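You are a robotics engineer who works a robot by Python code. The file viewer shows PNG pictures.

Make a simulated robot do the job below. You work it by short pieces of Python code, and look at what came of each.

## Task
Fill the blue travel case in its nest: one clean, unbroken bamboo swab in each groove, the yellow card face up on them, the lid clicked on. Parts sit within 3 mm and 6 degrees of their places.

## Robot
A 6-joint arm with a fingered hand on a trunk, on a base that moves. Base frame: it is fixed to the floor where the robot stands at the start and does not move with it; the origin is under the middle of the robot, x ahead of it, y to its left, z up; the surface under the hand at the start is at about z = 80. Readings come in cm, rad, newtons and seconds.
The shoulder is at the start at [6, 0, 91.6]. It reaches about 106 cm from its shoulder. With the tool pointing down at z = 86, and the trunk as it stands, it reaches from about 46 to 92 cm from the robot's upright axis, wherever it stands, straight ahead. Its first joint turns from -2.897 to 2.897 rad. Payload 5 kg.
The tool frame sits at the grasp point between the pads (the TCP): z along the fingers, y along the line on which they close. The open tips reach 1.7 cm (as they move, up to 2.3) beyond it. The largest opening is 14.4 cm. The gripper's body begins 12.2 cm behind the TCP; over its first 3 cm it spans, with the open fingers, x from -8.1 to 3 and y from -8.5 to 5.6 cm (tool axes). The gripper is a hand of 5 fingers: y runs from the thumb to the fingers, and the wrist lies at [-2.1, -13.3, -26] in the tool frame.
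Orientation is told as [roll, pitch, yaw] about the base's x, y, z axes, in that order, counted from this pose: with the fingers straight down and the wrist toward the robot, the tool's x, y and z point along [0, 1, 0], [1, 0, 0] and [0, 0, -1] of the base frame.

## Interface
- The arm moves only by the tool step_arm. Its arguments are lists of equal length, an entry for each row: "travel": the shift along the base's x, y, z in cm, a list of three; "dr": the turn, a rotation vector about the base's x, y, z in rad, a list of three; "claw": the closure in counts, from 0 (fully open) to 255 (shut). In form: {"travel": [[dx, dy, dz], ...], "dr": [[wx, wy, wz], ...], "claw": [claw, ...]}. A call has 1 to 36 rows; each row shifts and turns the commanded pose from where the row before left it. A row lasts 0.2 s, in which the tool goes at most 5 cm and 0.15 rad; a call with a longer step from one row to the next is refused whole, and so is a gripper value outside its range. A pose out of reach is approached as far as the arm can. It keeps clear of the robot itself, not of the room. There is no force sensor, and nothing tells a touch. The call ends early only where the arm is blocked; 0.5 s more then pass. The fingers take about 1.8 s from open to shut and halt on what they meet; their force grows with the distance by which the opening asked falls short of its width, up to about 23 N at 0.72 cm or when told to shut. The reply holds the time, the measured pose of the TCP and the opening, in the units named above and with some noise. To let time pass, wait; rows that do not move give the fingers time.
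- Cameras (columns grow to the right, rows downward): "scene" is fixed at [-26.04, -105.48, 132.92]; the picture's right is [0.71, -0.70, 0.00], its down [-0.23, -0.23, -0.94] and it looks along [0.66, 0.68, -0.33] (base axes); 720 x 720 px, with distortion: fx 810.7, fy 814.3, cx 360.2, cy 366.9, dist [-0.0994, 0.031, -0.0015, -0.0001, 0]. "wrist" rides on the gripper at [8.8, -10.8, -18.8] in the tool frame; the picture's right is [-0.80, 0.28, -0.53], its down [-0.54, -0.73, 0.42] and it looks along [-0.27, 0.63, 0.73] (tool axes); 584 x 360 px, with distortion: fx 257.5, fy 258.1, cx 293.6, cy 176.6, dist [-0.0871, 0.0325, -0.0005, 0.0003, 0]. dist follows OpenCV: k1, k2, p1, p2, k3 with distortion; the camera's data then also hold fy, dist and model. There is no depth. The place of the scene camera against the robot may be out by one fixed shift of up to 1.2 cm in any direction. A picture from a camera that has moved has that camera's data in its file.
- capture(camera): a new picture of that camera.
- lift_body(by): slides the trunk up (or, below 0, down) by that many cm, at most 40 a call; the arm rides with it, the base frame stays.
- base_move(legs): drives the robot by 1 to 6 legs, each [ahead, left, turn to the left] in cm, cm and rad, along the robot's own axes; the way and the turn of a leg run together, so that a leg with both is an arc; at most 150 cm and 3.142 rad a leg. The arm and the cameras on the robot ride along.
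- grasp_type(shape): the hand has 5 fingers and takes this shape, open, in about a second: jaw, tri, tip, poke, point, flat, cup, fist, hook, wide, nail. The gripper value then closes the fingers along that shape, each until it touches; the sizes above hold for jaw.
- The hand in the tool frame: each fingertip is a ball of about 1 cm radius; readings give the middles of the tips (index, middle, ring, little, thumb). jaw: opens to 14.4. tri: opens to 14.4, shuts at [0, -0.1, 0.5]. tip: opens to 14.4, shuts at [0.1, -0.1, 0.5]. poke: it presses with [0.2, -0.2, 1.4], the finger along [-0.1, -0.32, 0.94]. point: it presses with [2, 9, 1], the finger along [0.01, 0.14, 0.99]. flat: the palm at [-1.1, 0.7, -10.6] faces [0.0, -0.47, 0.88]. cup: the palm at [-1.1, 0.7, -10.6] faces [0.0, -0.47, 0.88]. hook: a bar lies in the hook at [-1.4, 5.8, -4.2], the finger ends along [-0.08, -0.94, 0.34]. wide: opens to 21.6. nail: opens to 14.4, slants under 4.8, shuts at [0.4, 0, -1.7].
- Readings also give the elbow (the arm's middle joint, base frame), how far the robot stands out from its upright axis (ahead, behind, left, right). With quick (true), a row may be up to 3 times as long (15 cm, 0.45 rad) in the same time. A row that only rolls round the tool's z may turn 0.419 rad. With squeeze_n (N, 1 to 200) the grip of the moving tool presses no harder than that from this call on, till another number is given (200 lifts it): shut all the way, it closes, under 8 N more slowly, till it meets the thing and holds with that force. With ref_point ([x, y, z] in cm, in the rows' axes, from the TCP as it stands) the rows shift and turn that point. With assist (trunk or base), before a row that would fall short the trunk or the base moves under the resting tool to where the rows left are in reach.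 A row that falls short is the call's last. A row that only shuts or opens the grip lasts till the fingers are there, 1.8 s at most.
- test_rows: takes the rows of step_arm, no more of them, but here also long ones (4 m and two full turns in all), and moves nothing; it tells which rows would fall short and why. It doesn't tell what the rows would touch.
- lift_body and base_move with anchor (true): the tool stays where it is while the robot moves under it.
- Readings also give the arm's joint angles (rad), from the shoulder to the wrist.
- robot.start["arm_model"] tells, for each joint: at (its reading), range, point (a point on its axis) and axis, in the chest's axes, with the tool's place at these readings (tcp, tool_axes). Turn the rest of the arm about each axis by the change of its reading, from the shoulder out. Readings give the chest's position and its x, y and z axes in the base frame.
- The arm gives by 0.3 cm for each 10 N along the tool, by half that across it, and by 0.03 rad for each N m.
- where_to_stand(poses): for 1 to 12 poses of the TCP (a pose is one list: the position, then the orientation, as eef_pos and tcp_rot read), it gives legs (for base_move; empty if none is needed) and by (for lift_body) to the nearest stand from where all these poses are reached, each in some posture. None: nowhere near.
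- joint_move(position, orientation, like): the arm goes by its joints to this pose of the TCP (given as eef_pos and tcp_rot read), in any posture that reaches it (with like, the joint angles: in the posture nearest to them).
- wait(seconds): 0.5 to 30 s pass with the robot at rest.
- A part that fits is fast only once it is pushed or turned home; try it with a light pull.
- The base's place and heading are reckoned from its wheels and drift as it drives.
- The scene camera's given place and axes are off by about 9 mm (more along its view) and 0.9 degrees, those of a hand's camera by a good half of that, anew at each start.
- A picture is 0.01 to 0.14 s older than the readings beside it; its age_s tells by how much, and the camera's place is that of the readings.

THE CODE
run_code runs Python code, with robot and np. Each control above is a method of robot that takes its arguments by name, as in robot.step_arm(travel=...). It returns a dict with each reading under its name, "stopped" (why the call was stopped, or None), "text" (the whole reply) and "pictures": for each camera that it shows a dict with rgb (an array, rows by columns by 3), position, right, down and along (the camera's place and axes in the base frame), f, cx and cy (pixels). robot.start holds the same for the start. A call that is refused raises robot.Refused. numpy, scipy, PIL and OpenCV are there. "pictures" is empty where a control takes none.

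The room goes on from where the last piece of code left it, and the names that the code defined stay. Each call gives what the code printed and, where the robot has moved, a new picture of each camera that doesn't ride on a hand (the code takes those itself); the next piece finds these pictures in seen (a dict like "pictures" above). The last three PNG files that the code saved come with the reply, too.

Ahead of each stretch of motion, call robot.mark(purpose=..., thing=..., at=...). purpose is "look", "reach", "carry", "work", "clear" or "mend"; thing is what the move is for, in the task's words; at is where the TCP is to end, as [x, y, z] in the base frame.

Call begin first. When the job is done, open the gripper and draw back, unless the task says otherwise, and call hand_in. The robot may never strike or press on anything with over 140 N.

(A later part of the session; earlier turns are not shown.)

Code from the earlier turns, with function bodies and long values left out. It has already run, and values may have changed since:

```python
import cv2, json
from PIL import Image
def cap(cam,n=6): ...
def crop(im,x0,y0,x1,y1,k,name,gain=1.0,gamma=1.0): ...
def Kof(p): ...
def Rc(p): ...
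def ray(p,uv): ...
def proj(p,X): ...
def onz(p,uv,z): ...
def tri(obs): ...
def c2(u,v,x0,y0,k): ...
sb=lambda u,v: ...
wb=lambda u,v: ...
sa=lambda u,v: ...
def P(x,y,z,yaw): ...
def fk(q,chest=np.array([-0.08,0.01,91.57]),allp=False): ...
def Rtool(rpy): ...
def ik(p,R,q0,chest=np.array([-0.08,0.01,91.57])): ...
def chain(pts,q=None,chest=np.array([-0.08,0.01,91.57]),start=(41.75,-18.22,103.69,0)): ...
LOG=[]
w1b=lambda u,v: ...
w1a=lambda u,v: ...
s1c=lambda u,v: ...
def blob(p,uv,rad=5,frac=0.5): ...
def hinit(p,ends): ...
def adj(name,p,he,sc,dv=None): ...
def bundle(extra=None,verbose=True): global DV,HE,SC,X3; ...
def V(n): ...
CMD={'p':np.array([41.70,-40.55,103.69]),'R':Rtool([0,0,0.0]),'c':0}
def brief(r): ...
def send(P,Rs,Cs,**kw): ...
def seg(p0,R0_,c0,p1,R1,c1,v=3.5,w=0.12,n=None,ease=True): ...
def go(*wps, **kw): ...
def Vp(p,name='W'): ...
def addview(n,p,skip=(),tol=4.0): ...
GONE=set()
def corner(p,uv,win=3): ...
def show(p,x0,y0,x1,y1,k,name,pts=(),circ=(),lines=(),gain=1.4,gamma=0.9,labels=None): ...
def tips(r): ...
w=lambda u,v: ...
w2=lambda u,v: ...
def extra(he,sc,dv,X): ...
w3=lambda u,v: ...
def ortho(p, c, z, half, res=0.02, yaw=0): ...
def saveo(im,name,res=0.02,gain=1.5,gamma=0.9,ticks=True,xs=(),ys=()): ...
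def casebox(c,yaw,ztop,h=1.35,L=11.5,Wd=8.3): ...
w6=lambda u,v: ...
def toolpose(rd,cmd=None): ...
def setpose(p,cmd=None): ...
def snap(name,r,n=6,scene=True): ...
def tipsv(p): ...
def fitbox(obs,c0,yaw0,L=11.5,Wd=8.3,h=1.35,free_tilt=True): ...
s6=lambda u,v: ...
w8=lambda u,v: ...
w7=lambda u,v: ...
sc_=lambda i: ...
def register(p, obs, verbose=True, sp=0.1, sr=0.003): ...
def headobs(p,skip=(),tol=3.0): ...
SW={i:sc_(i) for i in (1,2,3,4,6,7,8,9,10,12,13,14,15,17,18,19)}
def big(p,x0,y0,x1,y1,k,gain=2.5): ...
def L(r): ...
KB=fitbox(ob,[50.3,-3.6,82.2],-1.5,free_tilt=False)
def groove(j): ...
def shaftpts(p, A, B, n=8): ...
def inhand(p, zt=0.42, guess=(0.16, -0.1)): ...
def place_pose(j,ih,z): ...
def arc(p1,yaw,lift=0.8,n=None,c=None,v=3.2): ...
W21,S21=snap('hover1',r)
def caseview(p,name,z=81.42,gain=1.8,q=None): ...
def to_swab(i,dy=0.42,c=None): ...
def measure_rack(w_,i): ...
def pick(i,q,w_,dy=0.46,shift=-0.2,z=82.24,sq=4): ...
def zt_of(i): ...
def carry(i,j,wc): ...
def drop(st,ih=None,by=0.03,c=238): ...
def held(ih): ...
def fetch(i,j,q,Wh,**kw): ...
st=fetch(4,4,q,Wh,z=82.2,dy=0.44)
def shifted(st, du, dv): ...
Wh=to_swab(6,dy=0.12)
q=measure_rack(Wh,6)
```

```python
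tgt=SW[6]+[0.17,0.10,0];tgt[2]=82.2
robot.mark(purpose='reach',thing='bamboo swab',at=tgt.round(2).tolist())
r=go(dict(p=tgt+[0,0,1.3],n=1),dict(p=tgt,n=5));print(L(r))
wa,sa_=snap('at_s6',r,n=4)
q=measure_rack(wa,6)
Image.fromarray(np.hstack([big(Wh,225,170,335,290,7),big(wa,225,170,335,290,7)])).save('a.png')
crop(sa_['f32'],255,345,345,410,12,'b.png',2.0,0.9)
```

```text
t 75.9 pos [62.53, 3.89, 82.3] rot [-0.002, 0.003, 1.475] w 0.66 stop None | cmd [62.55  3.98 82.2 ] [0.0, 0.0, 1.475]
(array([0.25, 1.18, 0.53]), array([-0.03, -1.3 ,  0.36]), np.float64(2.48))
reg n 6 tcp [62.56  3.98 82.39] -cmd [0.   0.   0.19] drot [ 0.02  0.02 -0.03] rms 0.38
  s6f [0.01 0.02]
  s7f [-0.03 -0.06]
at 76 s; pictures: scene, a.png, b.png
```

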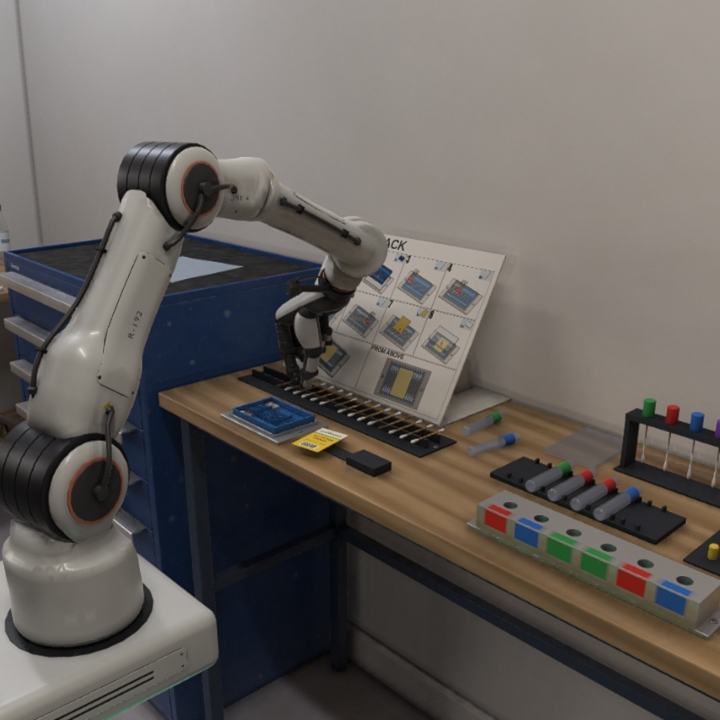

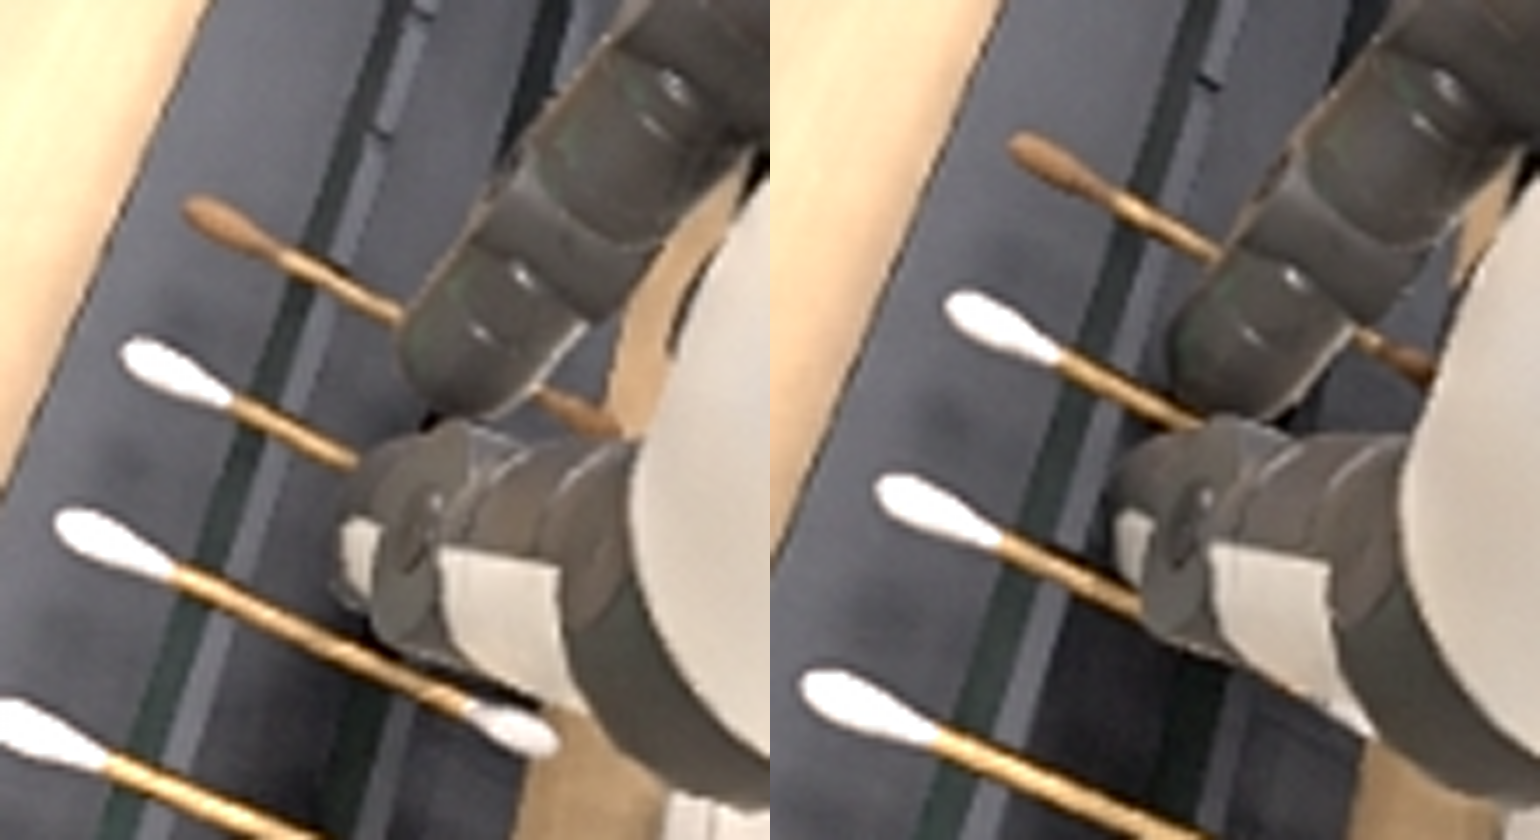

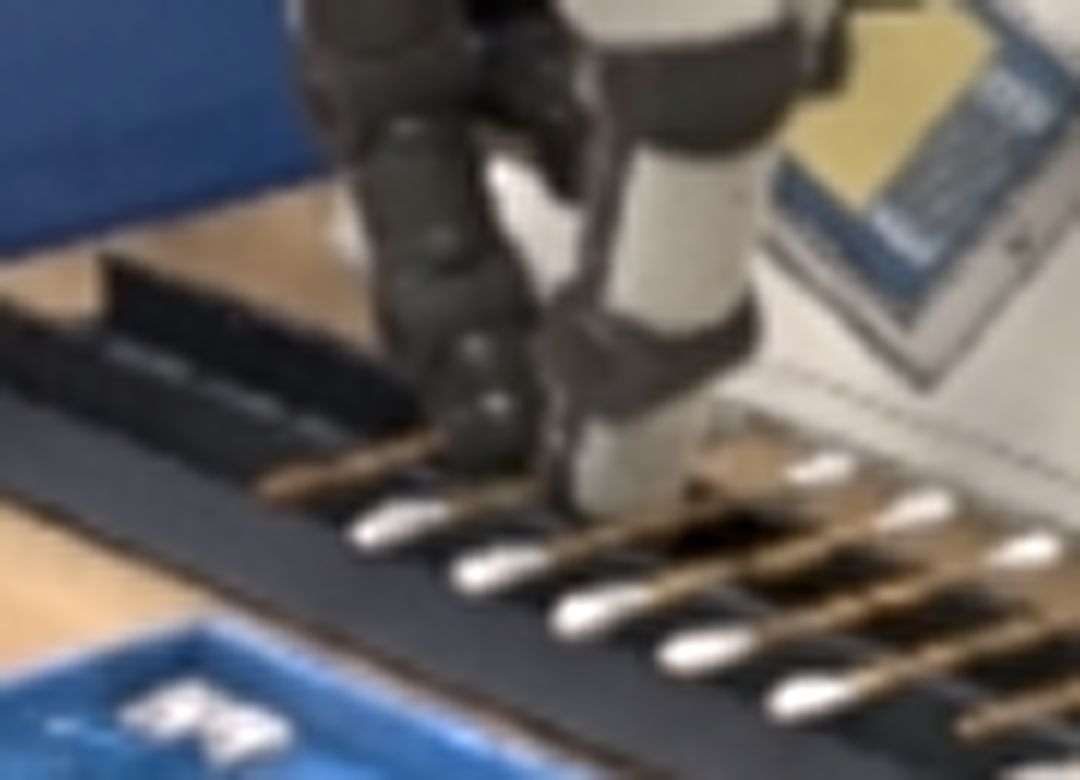

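```python
def pinch_lift(i,shift=0.0,wa=None):
    r=go(dict(p=CMD['p']+[0,shift,0.03],c=255,n=1),dict(n=3),squeeze_n=4); print(L(r))
    wb_,_=snap('pinch_s%d'%i,r,n=2,scene=False)
    robot.mark(purpose='carry',thing='bamboo swab',at=(CMD['p']+[0,0,2]).round(2).tolist())
    r=go(dict(p=CMD['p']+[0,0,2.0],n=3,ease=False)); print(L(r))
    wc,sc2=snap('lift_s%d'%i,r,n=4)
    Image.fromarray(np.hstack([big(p,235,170,335,290,5) for p in(wa,wb_,wc)])).save('a.png')
    ih=inhand(wc);print(ih)
    return ih,wc,sc2
def carry2(i,j,ih,wc):
    if not held(ih): print('NOT HELD AS EXPECTED'); return None
    st=carry(i,j,wc); st['zr']=83.86 if j not in(8,9) else 83.6
    Image.fromarray(np.hstack([big(st['wc'],240,200,300,240,10,1.5),big(st['w'],240,200,300,240,10,1.3)])).save('b.png')
    return st
ih,wc,sc2=pinch_lift(6,0.04,wa)
SW[7]=sc_(7)+[-0.03,-0.05,0]
st=carry2(6,5,ih,wc)
```

```text
t 77.6 pos [62.53, 3.89, 82.3] rot [-0.002, 0.003, 1.475] w 0.03 stop None | cmd [62.55  4.02 82.23] [0.0, 0.0, 1.475]
(array([0.19, 0.78, 0.6 ]), array([-0.02, -1.05,  0.51]), np.float64(1.83))
t 78.6 pos [62.46, 4.1, 84.37] rot [-0.004, 0.003, 1.475] w 0.03 stop None | cmd [62.55  4.02 84.23] [0.0, 0.0, 1.475]
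(array([0.19, 0.78, 0.6 ]), array([-0.08, -1.19,  0.38]), np.float64(1.97))
{'c': array([ 0.23, -0.11,  0.42]), 'ax': array([ 1.  , -0.08,  0.  ]), 'head': array([ 3.27, -0.37,  0.42]), 'uv': array([256.6 , 215.81]), 'ang': np.float64(-4.822931682785088), 'n': 8}
zt 0.43 c [ 0.23 -0.11  0.43] ang -4.8
t 80.0 pos [50.51, -1.14, 84.69] rot [-0.004, -0.001, 1.458] w 0.03 stop None | cmd [50.55 -1.03 84.58] [0.0, 0.0, 1.464]
(array([0.19, 0.88, 0.63]), array([ 0.18, -1.13,  0.37]), np.float64(2.01))
reg n 4 tcp [50.52 -0.97 84.73] -cmd [-0.04  0.06  0.15] drot [ 0.01 -0.09 -0.01] rms 0.3
now c [0.44 0.01 0.43] ang -3.2 8
swab-groove [0.01 0.08]
at 80 s; pictures: scene, a.png, b.png
```

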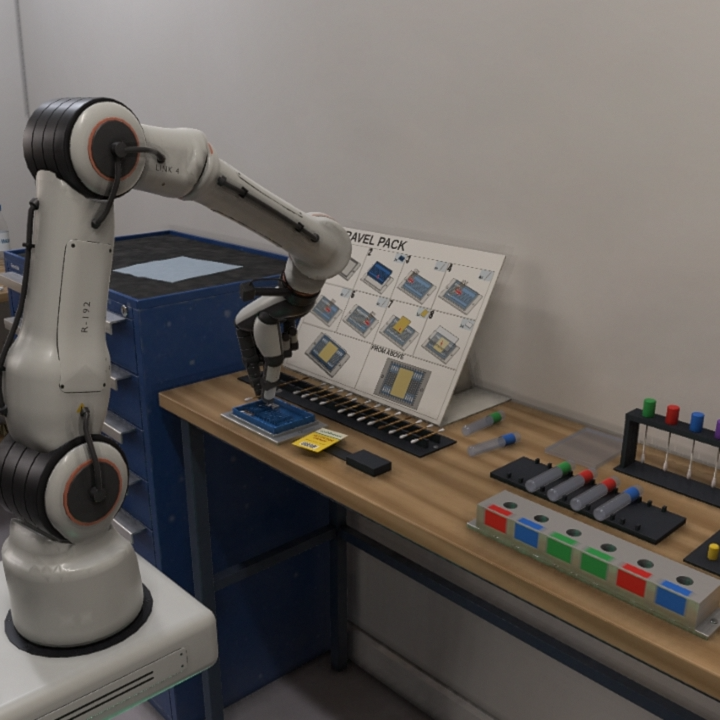

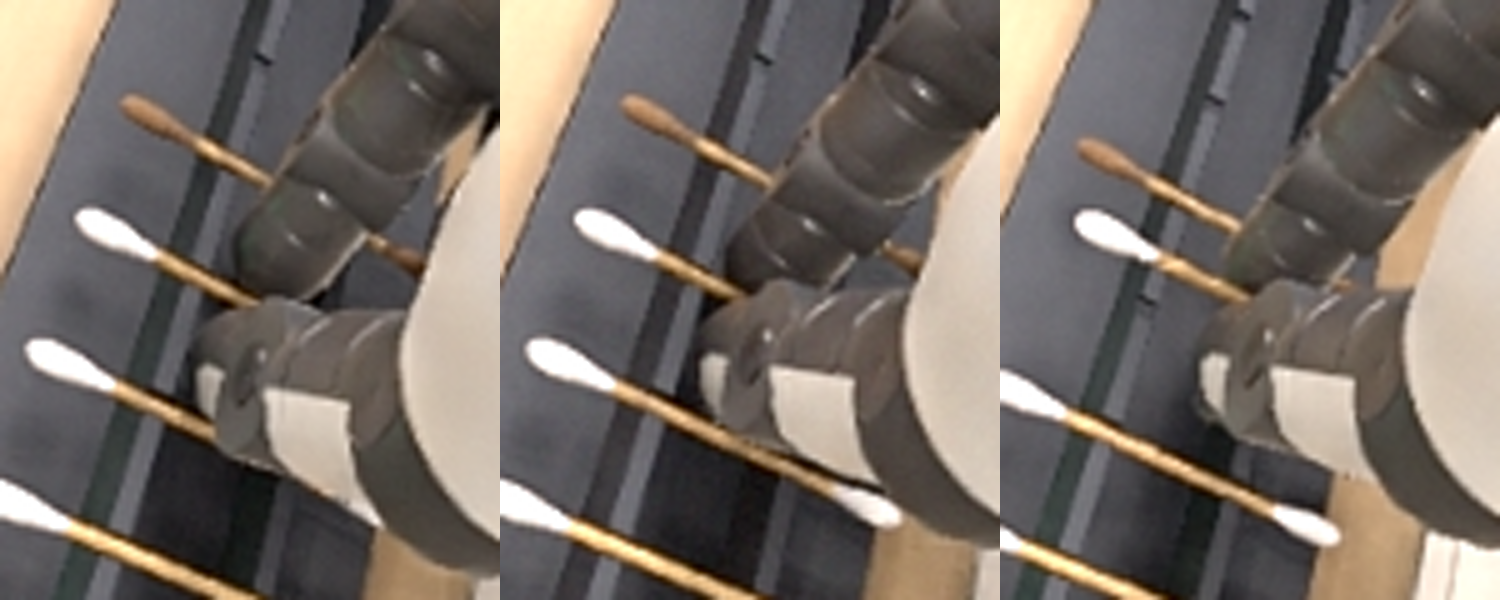

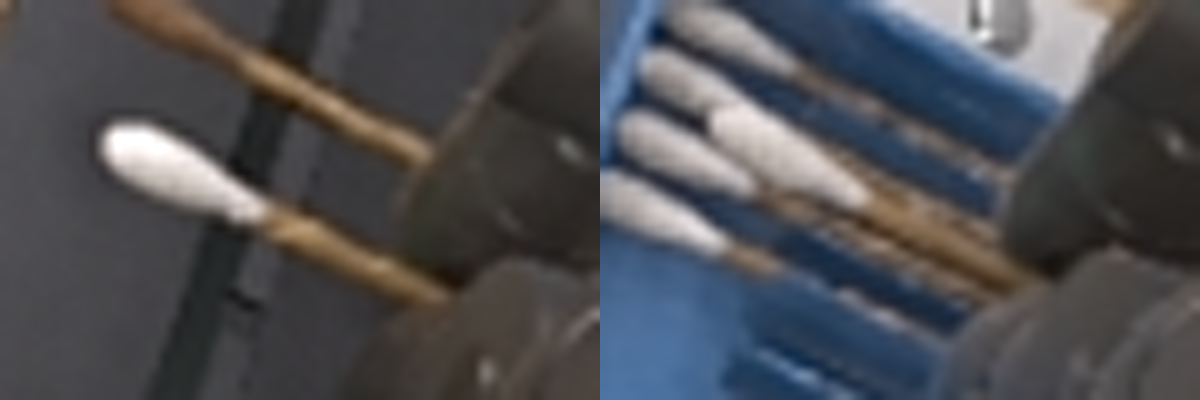

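```python
w_,s_=drop(st,shifted(st,0.25,-1.2),by=0.0,c=239)
Wh=to_swab(7,dy=0.38); q=measure_rack(Wh,7)
Image.fromarray(big(Wh,215,160,335,300,5)).save('b.png')
```

```text
shift [0.02 0.11]
corr [ 0.01 -0.19] 0.2
t 80.8 pos [50.51, -1.18, 84.1] rot [0.001, 0.002, 1.462] w 0.03 stop None | cmd [50.56 -1.18 83.86] [0.0, 0.0, 1.464]
t 82.3 pos [50.5, -1.18, 84.12] rot [0.001, 0.002, 1.462] w 0.86 stop None | cmd [50.56 -1.18 83.86] [0.0, 0.0, 1.464]
(array([0.09, 1.48, 0.61]), array([ 0.02, -1.55,  0.48]), np.float64(3.03))
t 83.6 pos [62.45, 1.71, 84.26] rot [0.007, 0.005, 1.471] w 0.85 stop None | cmd [62.49  1.81 84.1 ] [0.0, 0.0, 1.475]
(array([0.09, 1.48, 0.61]), array([ 0.02, -1.55,  0.48]), np.float64(3.03))
reg n 5 tcp [62.48  1.81 84.23] -cmd [-0.01 -0.    0.13] drot [ 0.02 -0.01 -0.04] rms 0.13
  s7f [-0.02 -0.06]
  s8f [-0.02 -0.  ]
at 84 s; pictures: scene, c.png, b.png
```

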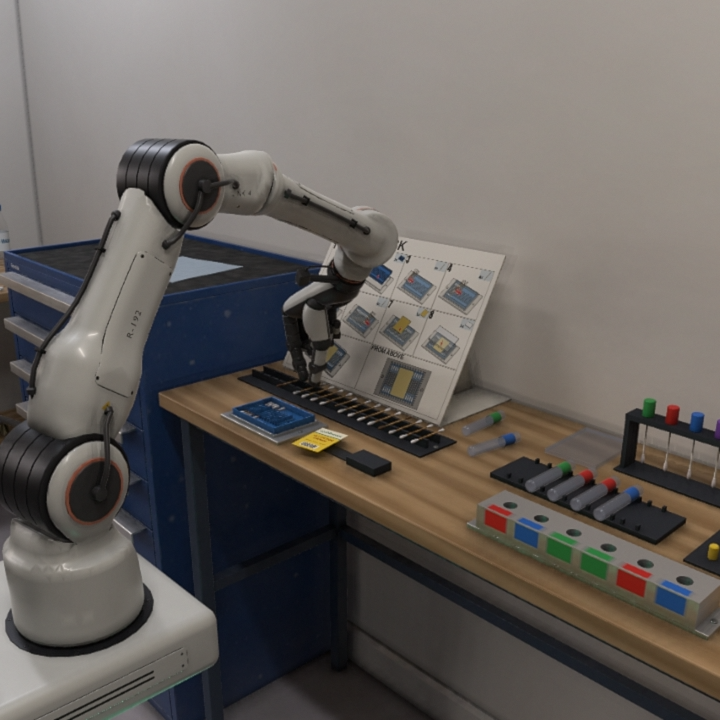

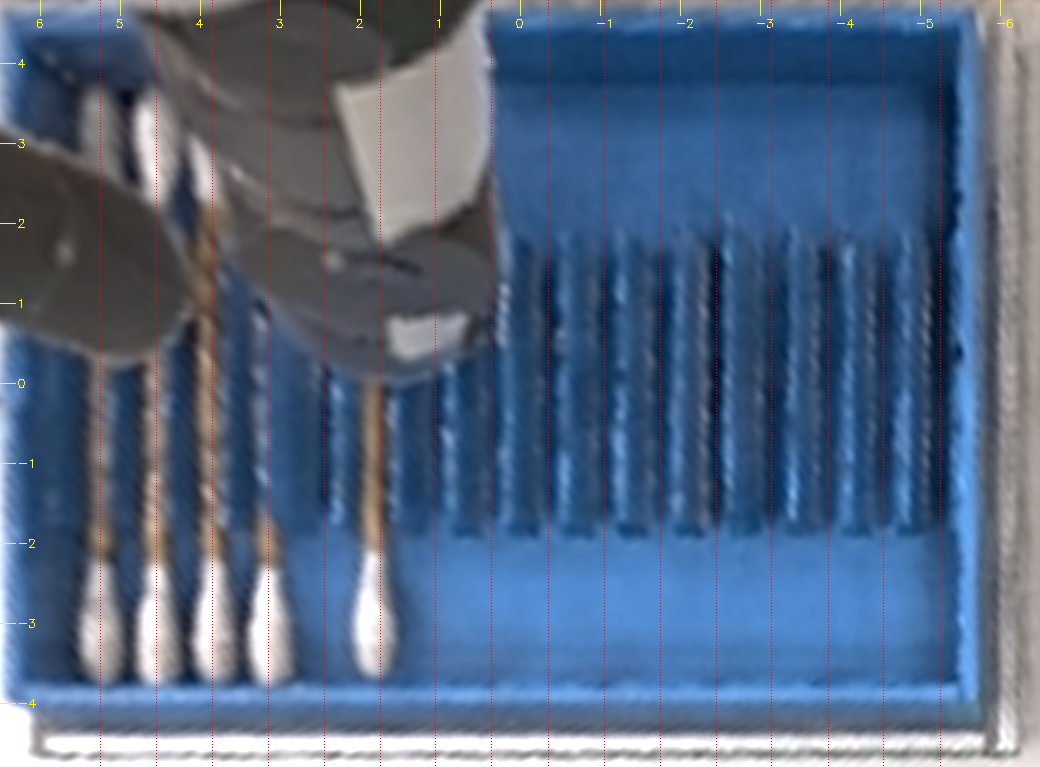

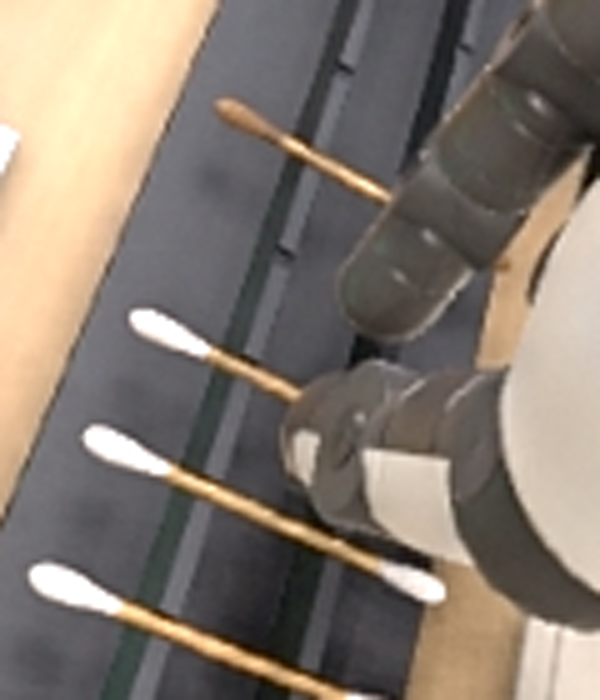

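```python
LG={n:(w_,s_) for n,w_,s_ in LOG}
def regp(p,verbose=False):
    ho=headobs(p); return register(p,ho,verbose=verbose) if len(ho)>=2 else Vp(p)
for j,i in((2,2),(3,3),(4,4),(5,6)):
    ih=inhand(LG['lift_s%d'%i][0],0.4); p=LG['rel_g%d'%j][0]; q=regp(p,True)
    print(j,'swab-groove',q['tp']+q['tR']@ih['c']-groove(j),'unreg',p['tp']+p['tR']@ih['c']-groove(j))
# held swab in the scene camera at lift and hover
for nm in('lift_s6','hover_g5'):
    p,s=LG[nm];q=regp(p);ih=inhand(LG['lift_s6'][0],0.43);c=q['tp']+q['tR']@ih['c'];a=q['tR']@ih['ax'];qs=Vp(s,'S');uv=proj(qs,c)[0].round().astype(int)
    show(qs,uv[0]-30,uv[1]-22,uv[0]+30,uv[1]+22,12,'a.png' if nm[0]=='l' else 'b.png',pts=[c+3.05*a,c-3.05*a],gain=2)
def section(p,x0,x1):
    out=[]
    for z in(81.66,82.1):
        out.append(saveo(ortho(p,KB,z,(2.5,6.5),0.0125,np.rad2deg(KB[3])),None,res=0.0125,gain=3,ys=(2.8,-2.8)))
    return np.vstack(out)
Image.fromarray(np.vstack([section(V('W8'),0,0),section(regp(W21),0,0)])).save('c.png')
```

```text
reg n 5 tcp [50.39  0.97 83.93] -cmd [ 0.02 -0.02  0.05] drot [-0.03  0.03 -0.06] rms 0.18
2 swab-groove [0.04 0.03 2.13] unreg [0.02 0.05 2.16]
reg n 5 tcp [50.44  0.29 84.01] -cmd [-0.02 -0.11  0.13] drot [-0.01 -0.   -0.04] rms 0.1
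3 swab-groove [-0.04 -0.07  2.21] unreg [-0.   -0.04  2.24]
reg n 5 tcp [50.27 -0.34 83.96] -cmd [-0.04  0.01  0.18] drot [ 0.   -0.04 -0.05] rms 0.09
4 swab-groove [-0.09  0.12  2.16] unreg [-0.1   0.09  2.12]
reg n 4 tcp [50.55 -1.19 84.04] -cmd [-0.01 -0.01  0.18] drot [ 0.01 -0.04 -0.1 ] rms 0.18
5 swab-groove [ 0.03 -0.16  2.24] unreg [ 0.03 -0.16  2.23]
at 84 s; pictures: a.png, b.png, c.png
```

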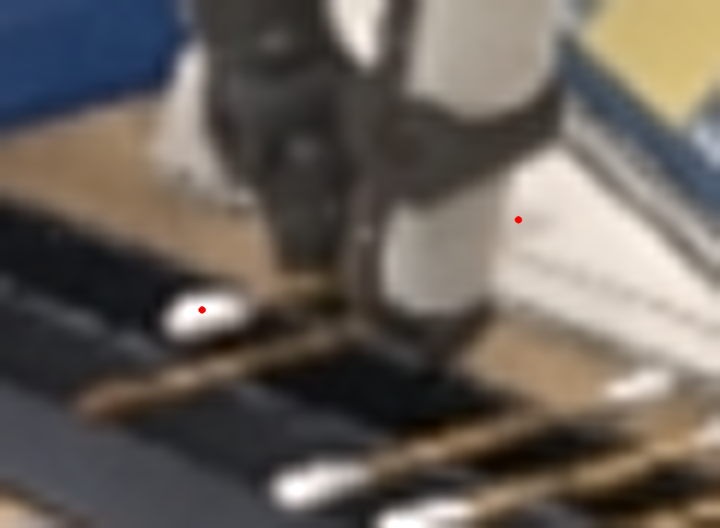

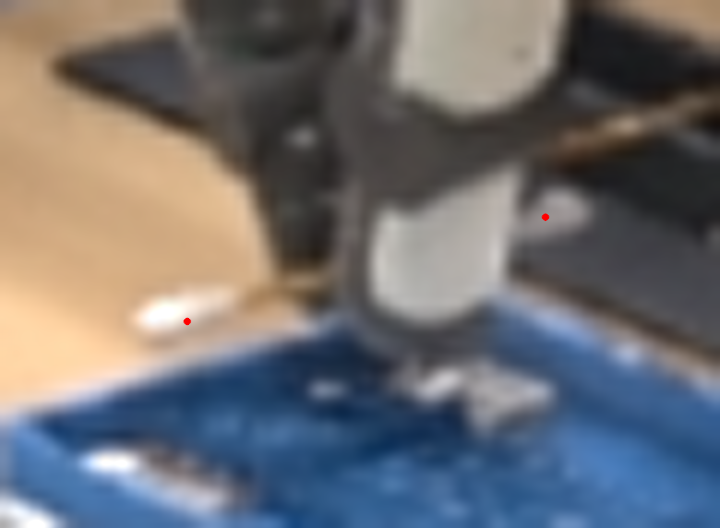

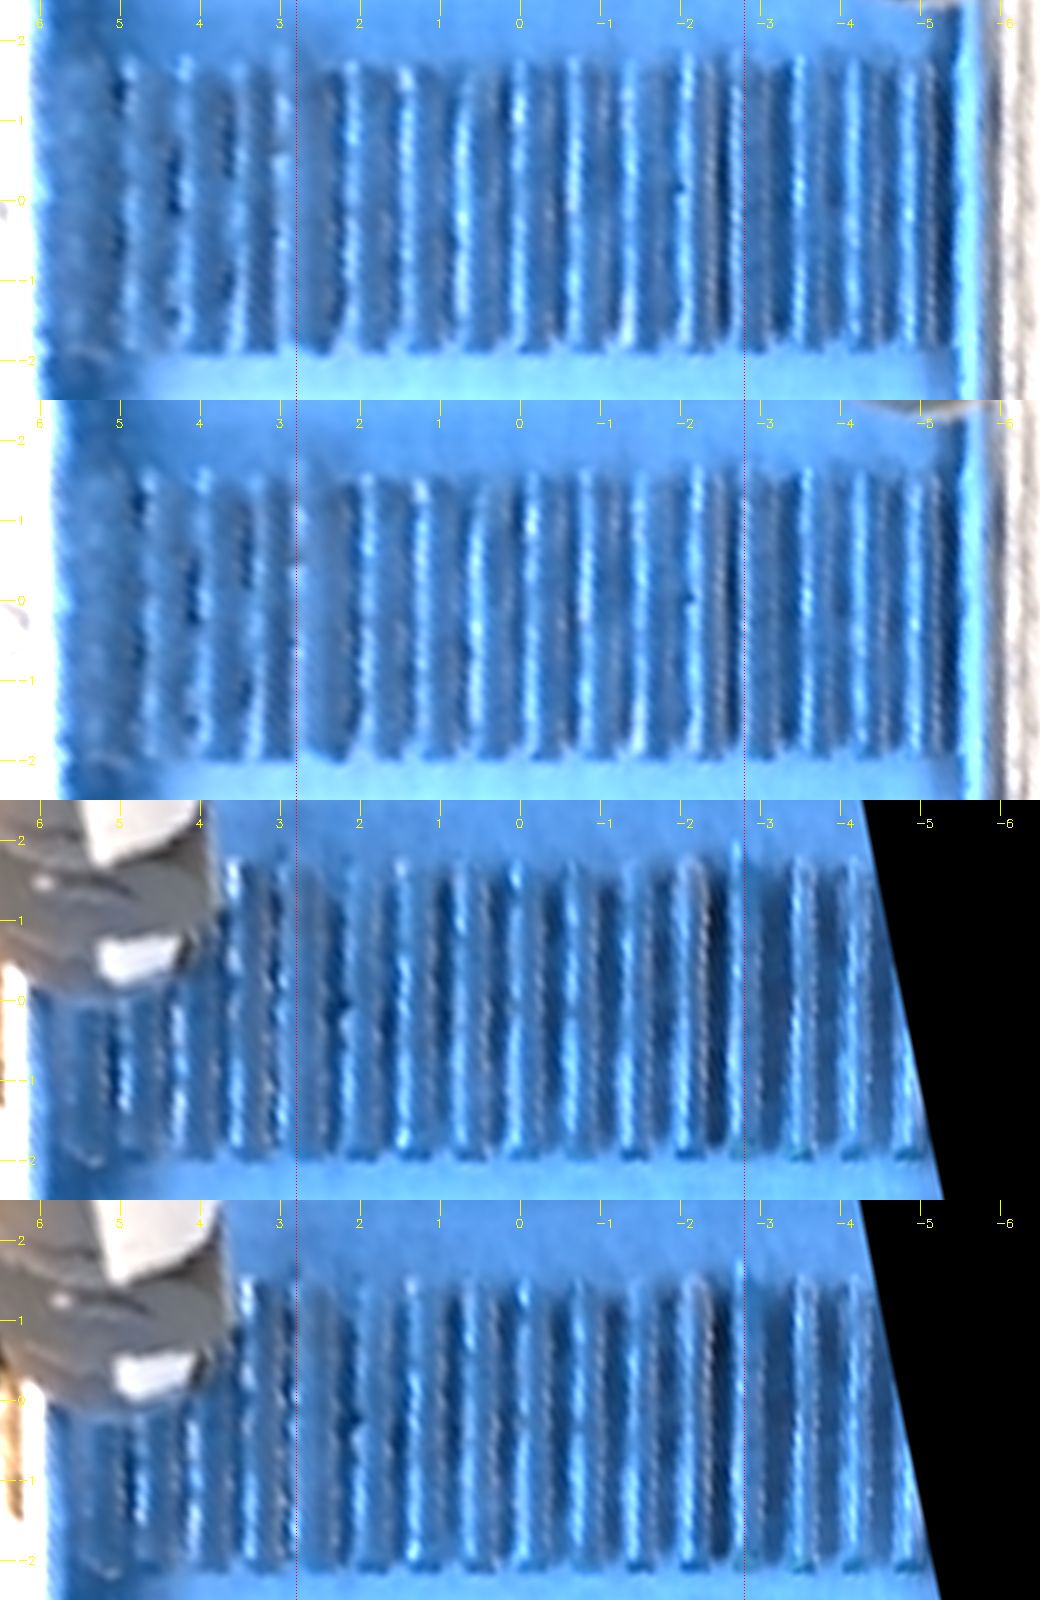

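```python
ZR={5:83.38,7:83.72,8:83.3,9:83.3,10:83.6,11:83.55,12:83.35,13:83.35,14:83.7,15:83.7,16:83.45}
def carry(i,j,wc,by=0.1):
    GONE.add(i); zt=zt_of(i); ih=inhand(wc,zt); print('zt',round(zt,2),'c',ih['c'],'ang',round(ih['ang'],1))
    zr=ZR[j]
    pp,yy=place_pose(j,ih,84.3)
    robot.mark(purpose='carry',thing='bamboo swab',at=[round(pp[0],2),round(pp[1],2),zr])
    r=send(*arc(pp+[0.03,by,0],yy)); print(L(r))
    w_,s_=snap('hover_g%d'%j,r,n=6)
    ho=headobs(w_); q=register(w_,ho) if len(ho)>=2 else dict(Vp(w_))
    sw=q['tp']+q['tR']@ih['c']; print('swab-groove',(sw-groove(j))[:2])
    st=dict(i=i,j=j,ih=ih,q=q,w=w_,s=s_,zr=zr,zt=zt,wc=wc); compare(st,w_,s_); return st
def compare(st,w_,s_,name='b.png'):
    def mk(p):
        a=np.ascontiguousarray(big(p,240,200,300,240,10,1.4));q=Vp(p);ih=st['ih']
        for t in(3.77,3.05,2.25,1.2):
            uv=proj(q,p['tp']+p['tR']@(ih['c']+t*ih['ax']))[0];cv2.circle(a,(int((uv[0]-240+.5)*10),int((uv[1]-200+.5)*10)),3,(255,0,0),-1)
        return a
    q=regp(w_);ih=st['ih'];c=q['tp']+q['tR']@ih['c'];a=q['tR']@ih['ax'];qs=Vp(s_,'S');uv=proj(qs,c)[0].round().astype(int)
    show(qs,uv[0]-25,uv[1]-20,uv[0]+25,uv[1]+20,10,'tmp.jpg',pts=[c+3.05*a,c-3.05*a],gain=1.6)
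    Image.fromarray(np.hstack([mk(st['wc']),mk(w_),np.array(Image.open('tmp.jpg'))])).save(name)
ih,wc,sc2=pick(7,q,Wh,z=82.2,dy=0.40,shift=-0.22)
if held(ih): st=carry(7,5,wc)
```

```text
t 84.8 pos [62.64, 1.9, 82.3] rot [0.0, 0.003, 1.47] w 0.86 stop None | cmd [62.57  1.91 82.2 ] [0.0, 0.0, 1.475]
(array([0.09, 1.48, 0.61]), array([ 0.02, -1.55,  0.48]), np.float64(3.03))
t 85.9 pos [62.57, 1.54, 82.51] rot [0.0, 0.003, 1.47] w 0.01 stop None | cmd [62.57  1.69 82.23] [0.0, 0.0, 1.475]
(array([0.29, 0.89, 0.6 ]), array([ 0.05, -1.05,  0.49]), np.float64(1.94))
t 87.0 pos [62.53, 1.6, 84.31] rot [-0.002, 0.003, 1.47] w 0.01 stop None | cmd [62.57  1.69 84.23] [0.0, 0.0, 1.475]
(array([0.17, 0.72, 0.53]), array([ 0.02, -0.71,  0.42]), np.float64(1.43))
None
at 87 s; pictures: scene, a.png
```

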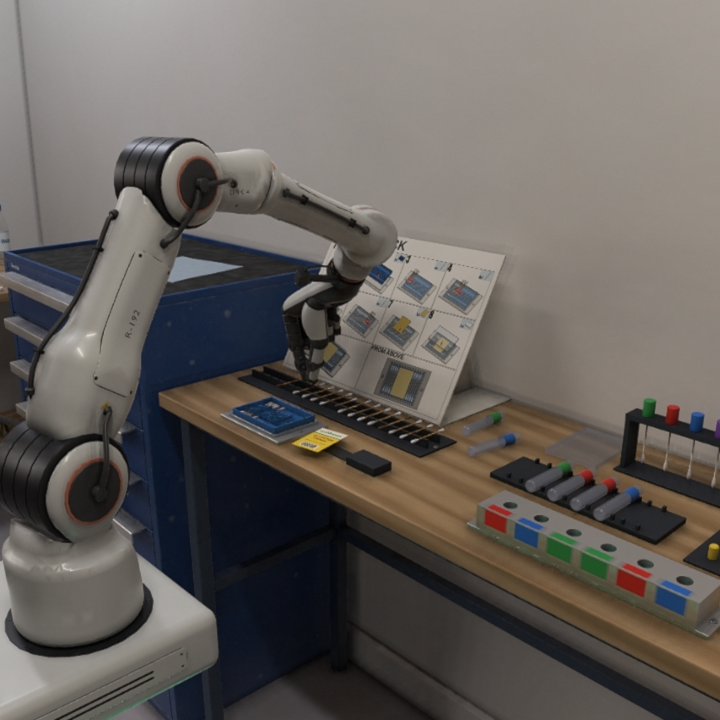

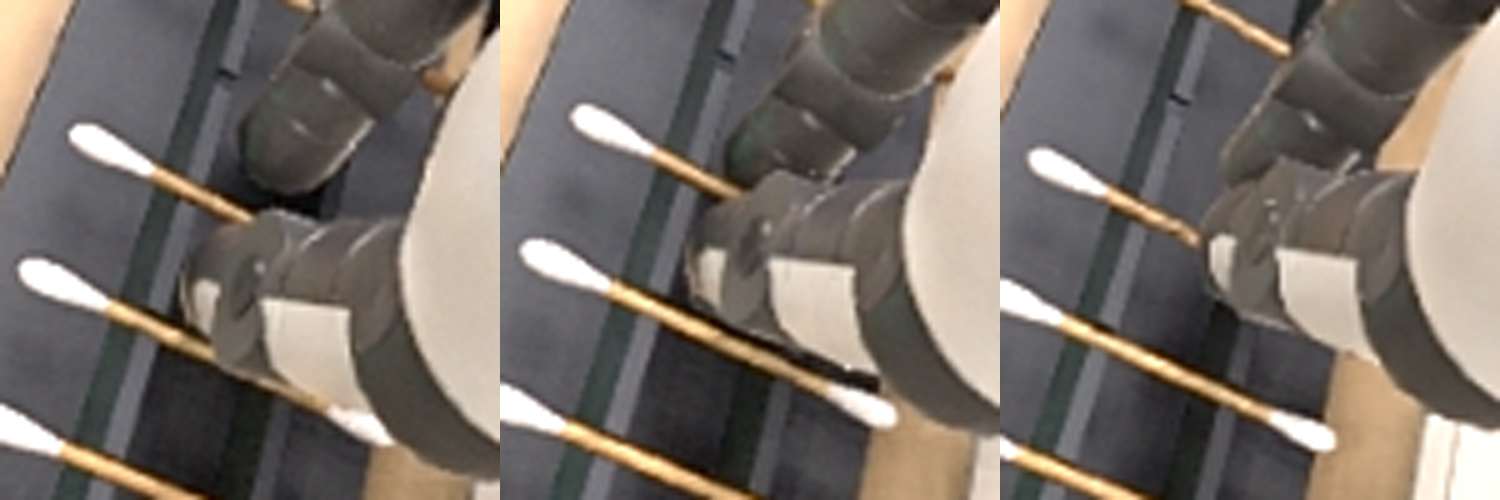

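```python
LG={n:(w_,s_) for n,w_,s_ in LOG}
G0=set(GONE)
for i in(2,3,4,6,7):
    GONE.clear();GONE.update(range(1,i))
    for ph in('at_s','pinch_s'):
        p=LG[ph+str(i)][0];ho=headobs(p,skip=('s%df'%i,'s%db'%i));qq=register(p,ho,verbose=False,sp=0.1)
        line=np.array([62.64+(sc_(i)[1]-15.87)*(62.64-61.77)/43.2,sc_(i)[1],81.93])
        print(i,ph,len(ho),'tcp-swab',qq['tp']-line,'tcp-cmd',qq['tp']-p['cmd'][0],'read-cmd',np.array(p['read']['eef_pos'])-p['cmd'][0])
GONE.clear();GONE.update(G0)
Image.fromarray(np.vstack([np.hstack([big(LG[ph+str(i)][0],262,205,312,265,6) for i in(2,3,4,6,7)]) for ph in('at_s','pinch_s')])).save('a.png')
q=measure_rack(wc,7)
```

```text
2 at_s 2 tcp-swab [0.15 0.49 0.38] tcp-cmd [-0.03  0.03  0.07] read-cmd [0.08 0.04 0.05]
2 pinch_s 4 tcp-swab [0.11 0.21 0.39] tcp-cmd [-0.07 -0.05  0.05] read-cmd [-0.06 -0.08 -0.05]
3 at_s 3 tcp-swab [0.12 0.47 0.46] tcp-cmd [-0.1  -0.05  0.15] read-cmd [-0.04  0.01  0.1 ]
3 pinch_s 4 tcp-swab [0.16 0.22 0.51] tcp-cmd [-0.07 -0.1   0.17] read-cmd [-0.09 -0.21  0.17]
4 at_s 4 tcp-swab [0.14 0.46 0.39] tcp-cmd [-0.06  0.01  0.12] read-cmd [-0.01 -0.09  0.15]
4 pinch_s 5 tcp-swab [0.08 0.21 0.37] tcp-cmd [-0.11 -0.05  0.07] read-cmd [-0.2   0.    0.13]
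6 at_s 6 tcp-swab [0.16 0.1  0.46] tcp-cmd [0.   0.   0.19] read-cmd [-0.02 -0.09  0.1 ]
6 pinch_s 6 tcp-swab [0.16 0.09 0.46] tcp-cmd [ 0.   -0.05  0.16] read-cmd [-0.02 -0.13  0.07]
7 at_s 5 tcp-swab [0.21 0.44 0.42] tcp-cmd [-0.02  0.01  0.15] read-cmd [ 0.07 -0.01  0.1 ]
7 pinch_s 5 tcp-swab [0.23 0.12 0.52] tcp-cmd [ 0.01 -0.1   0.22] read-cmd [-0.   -0.15  0.28]
reg n 6 tcp [62.51  1.72 84.42] -cmd [-0.06  0.03  0.19] drot [ 0.01  0.01 -0.04] rms 0.39
  s7f [-0.03  0.09]
  s8b [ 0.05 -0.08]
  s8f [-0.04 -0.06]
at 87 s; pictures: a.png
```

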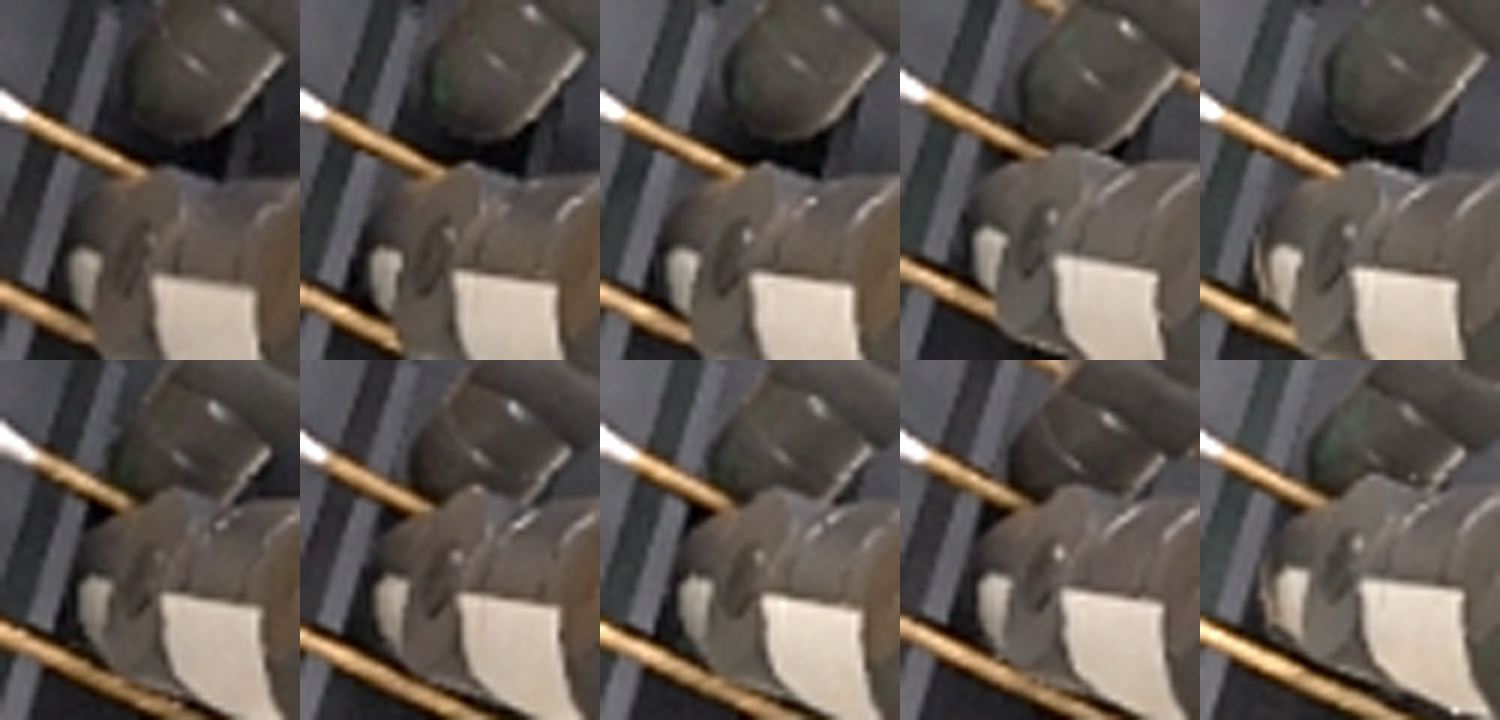

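```python
def pick(i,dy=0.42,shift=-0.2,z=82.15,dx=0.12,pre=None,purpose='reach'):
    line=62.64+(sc_(i)[1]-15.87)*(62.64-61.77)/43.2
    tgt=np.array([line+dx,SW[i][1]+dy,z])
    robot.mark(purpose=purpose,thing='bamboo swab',at=tgt.round(2).tolist())
    w0=[dict(p=tgt+[0,0,1.7],c=pre,n=1),dict(n=1)] if pre else []
    r=go(*w0,dict(p=tgt+[0,0,1.1],n=1),dict(p=tgt,n=3),squeeze_n=4); print(L(r))
    wa,_=snap('at_s%d'%i,r,n=2,scene=False)
    ho=headobs(wa,skip=('s%df'%i,'s%db'%i))
    if len(ho)>=2: print('tcp-swab',register(wa,ho,verbose=False)['tp']-[line,sc_(i)[1],81.93])
    return pinch_lift(i,shift,wa)
SW[7]=sc_(7)+[0,0.06,0];SW[8]=sc_(8)+[0,-0.05,0]
ih,wc,sc2=pick(7,dy=0.36,pre=239,purpose='mend')
if held(ih): st=carry(7,5,wc)
```

```text
t 88.7 pos [62.5, 1.81, 82.3] rot [0.0, 0.003, 1.47] w 0.95 stop None | cmd [62.47  1.9  82.15] [0.0, 0.0, 1.475]
(array([0.1 , 1.51, 0.57]), array([ 0.02, -1.64,  0.42]), np.float64(3.15))
tcp-swab [0.1  0.38 0.49]
t 90.0 pos [62.45, 1.76, 82.48] rot [0.0, 0.001, 1.47] w 0.03 stop None | cmd [62.47  1.7  82.18] [0.0, 0.0, 1.475]
(array([0.19, 0.49, 0.55]), array([ 0.04, -1.32,  0.48]), np.float64(1.81))
t 91.1 pos [62.34, 1.57, 84.2] rot [0.0, 0.003, 1.47] w 0.03 stop None | cmd [62.47  1.7  84.18] [0.0, 0.0, 1.475]
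(array([0.31, 0.42, 0.53]), array([ 0.02, -1.1 ,  0.39]), np.float64(1.52))
None
at 93 s; pictures: scene, a.png
```

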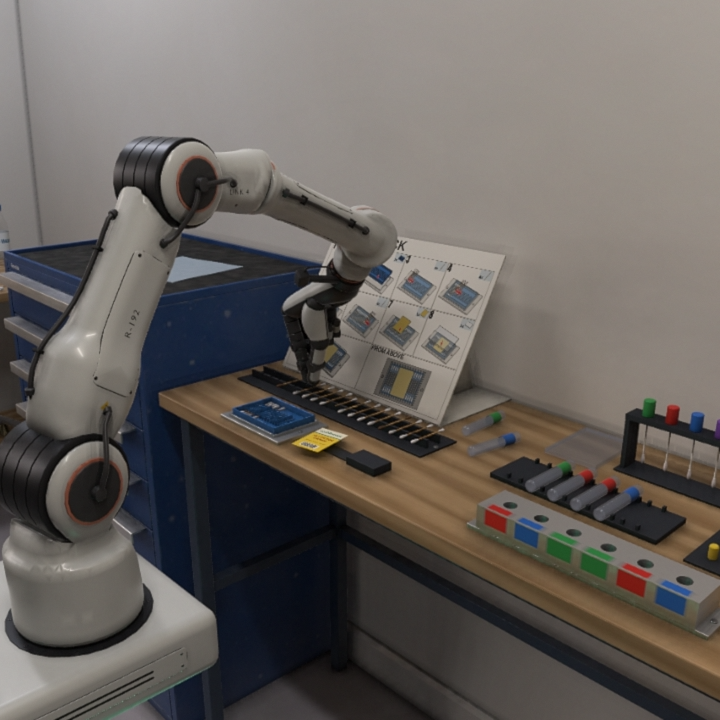

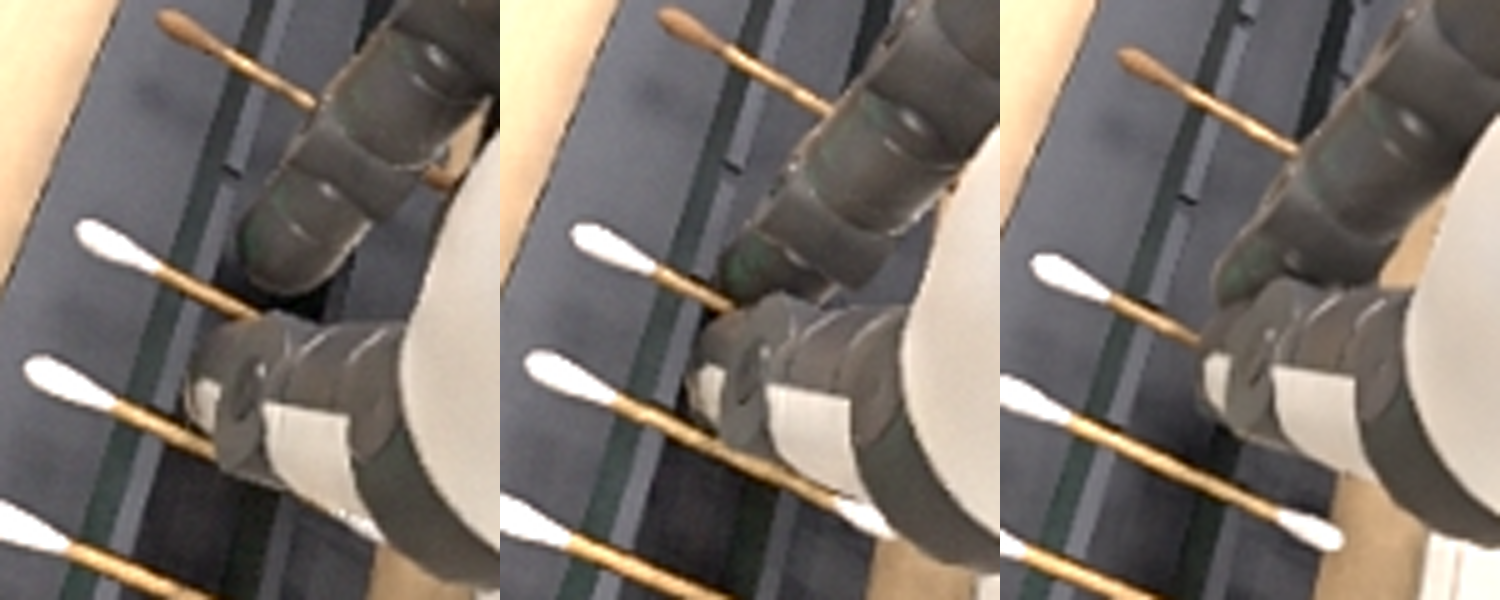

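```python
q=measure_rack(wc,7)
i=7;line=62.64+(sc_(i)[1]-15.87)*(62.64-61.77)/43.2
tgt=np.array([line+0.14,sc_(7)[1]+0.44,82.27])
robot.mark(purpose='mend',thing='bamboo swab',at=tgt.round(2).tolist())
r=go(dict(c=239,n=1));print(L(r))
r=go(dict(p=tgt+[0,0,1.1],n=1),dict(p=tgt,n=3),squeeze_n=4); print(L(r))
wa,sa_=snap('at_s7',r,n=4)
q=measure_rack(wa,7);print('tcp-swab',q['tp']-[line,sc_(i)[1],81.93])
Image.fromarray(np.hstack([big(p,240,195,320,275,8) for p in(LG['at_s4'][0],wa)])).save('a.png')
crop(sa_['f32'],270,355,340,410,14,'b.png',2.0,0.9)
```

```text
reg n 6 tcp [62.4   1.67 84.37] -cmd [-0.08 -0.03  0.19] drot [ 0.02  0.   -0.02] rms 0.35
  s7f [-0.11 -0.03]
  s8b [ 0.04 -0.06]
  s8f [-0.03 -0.05]
t 93.9 pos [62.33, 1.58, 84.2] rot [0.0, 0.003, 1.47] w 0.86 stop None | cmd [62.47  1.7  84.18] [0.0, 0.0, 1.475]
(array([0.15, 1.39, 0.67]), array([-0.02, -1.56,  0.45]), np.float64(2.95))
t 95.0 pos [62.54, 1.81, 82.51] rot [0.0, 0.003, 1.47] w 0.87 stop None | cmd [62.49  1.92 82.27] [0.0, 0.0, 1.475]
(array([0.12, 1.49, 0.62]), array([-0.02, -1.56,  0.45]), np.float64(3.05))
reg n 5 tcp [62.51  1.92 82.48] -cmd [ 0.02 -0.    0.21] drot [ 0.02  0.   -0.03] rms 0.41
  s7f [-0.11  0.06]
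  s8f [-0.09 -0.06]
tcp-swab [0.16 0.44 0.55]
at 95 s; pictures: scene, a.png, b.png
```

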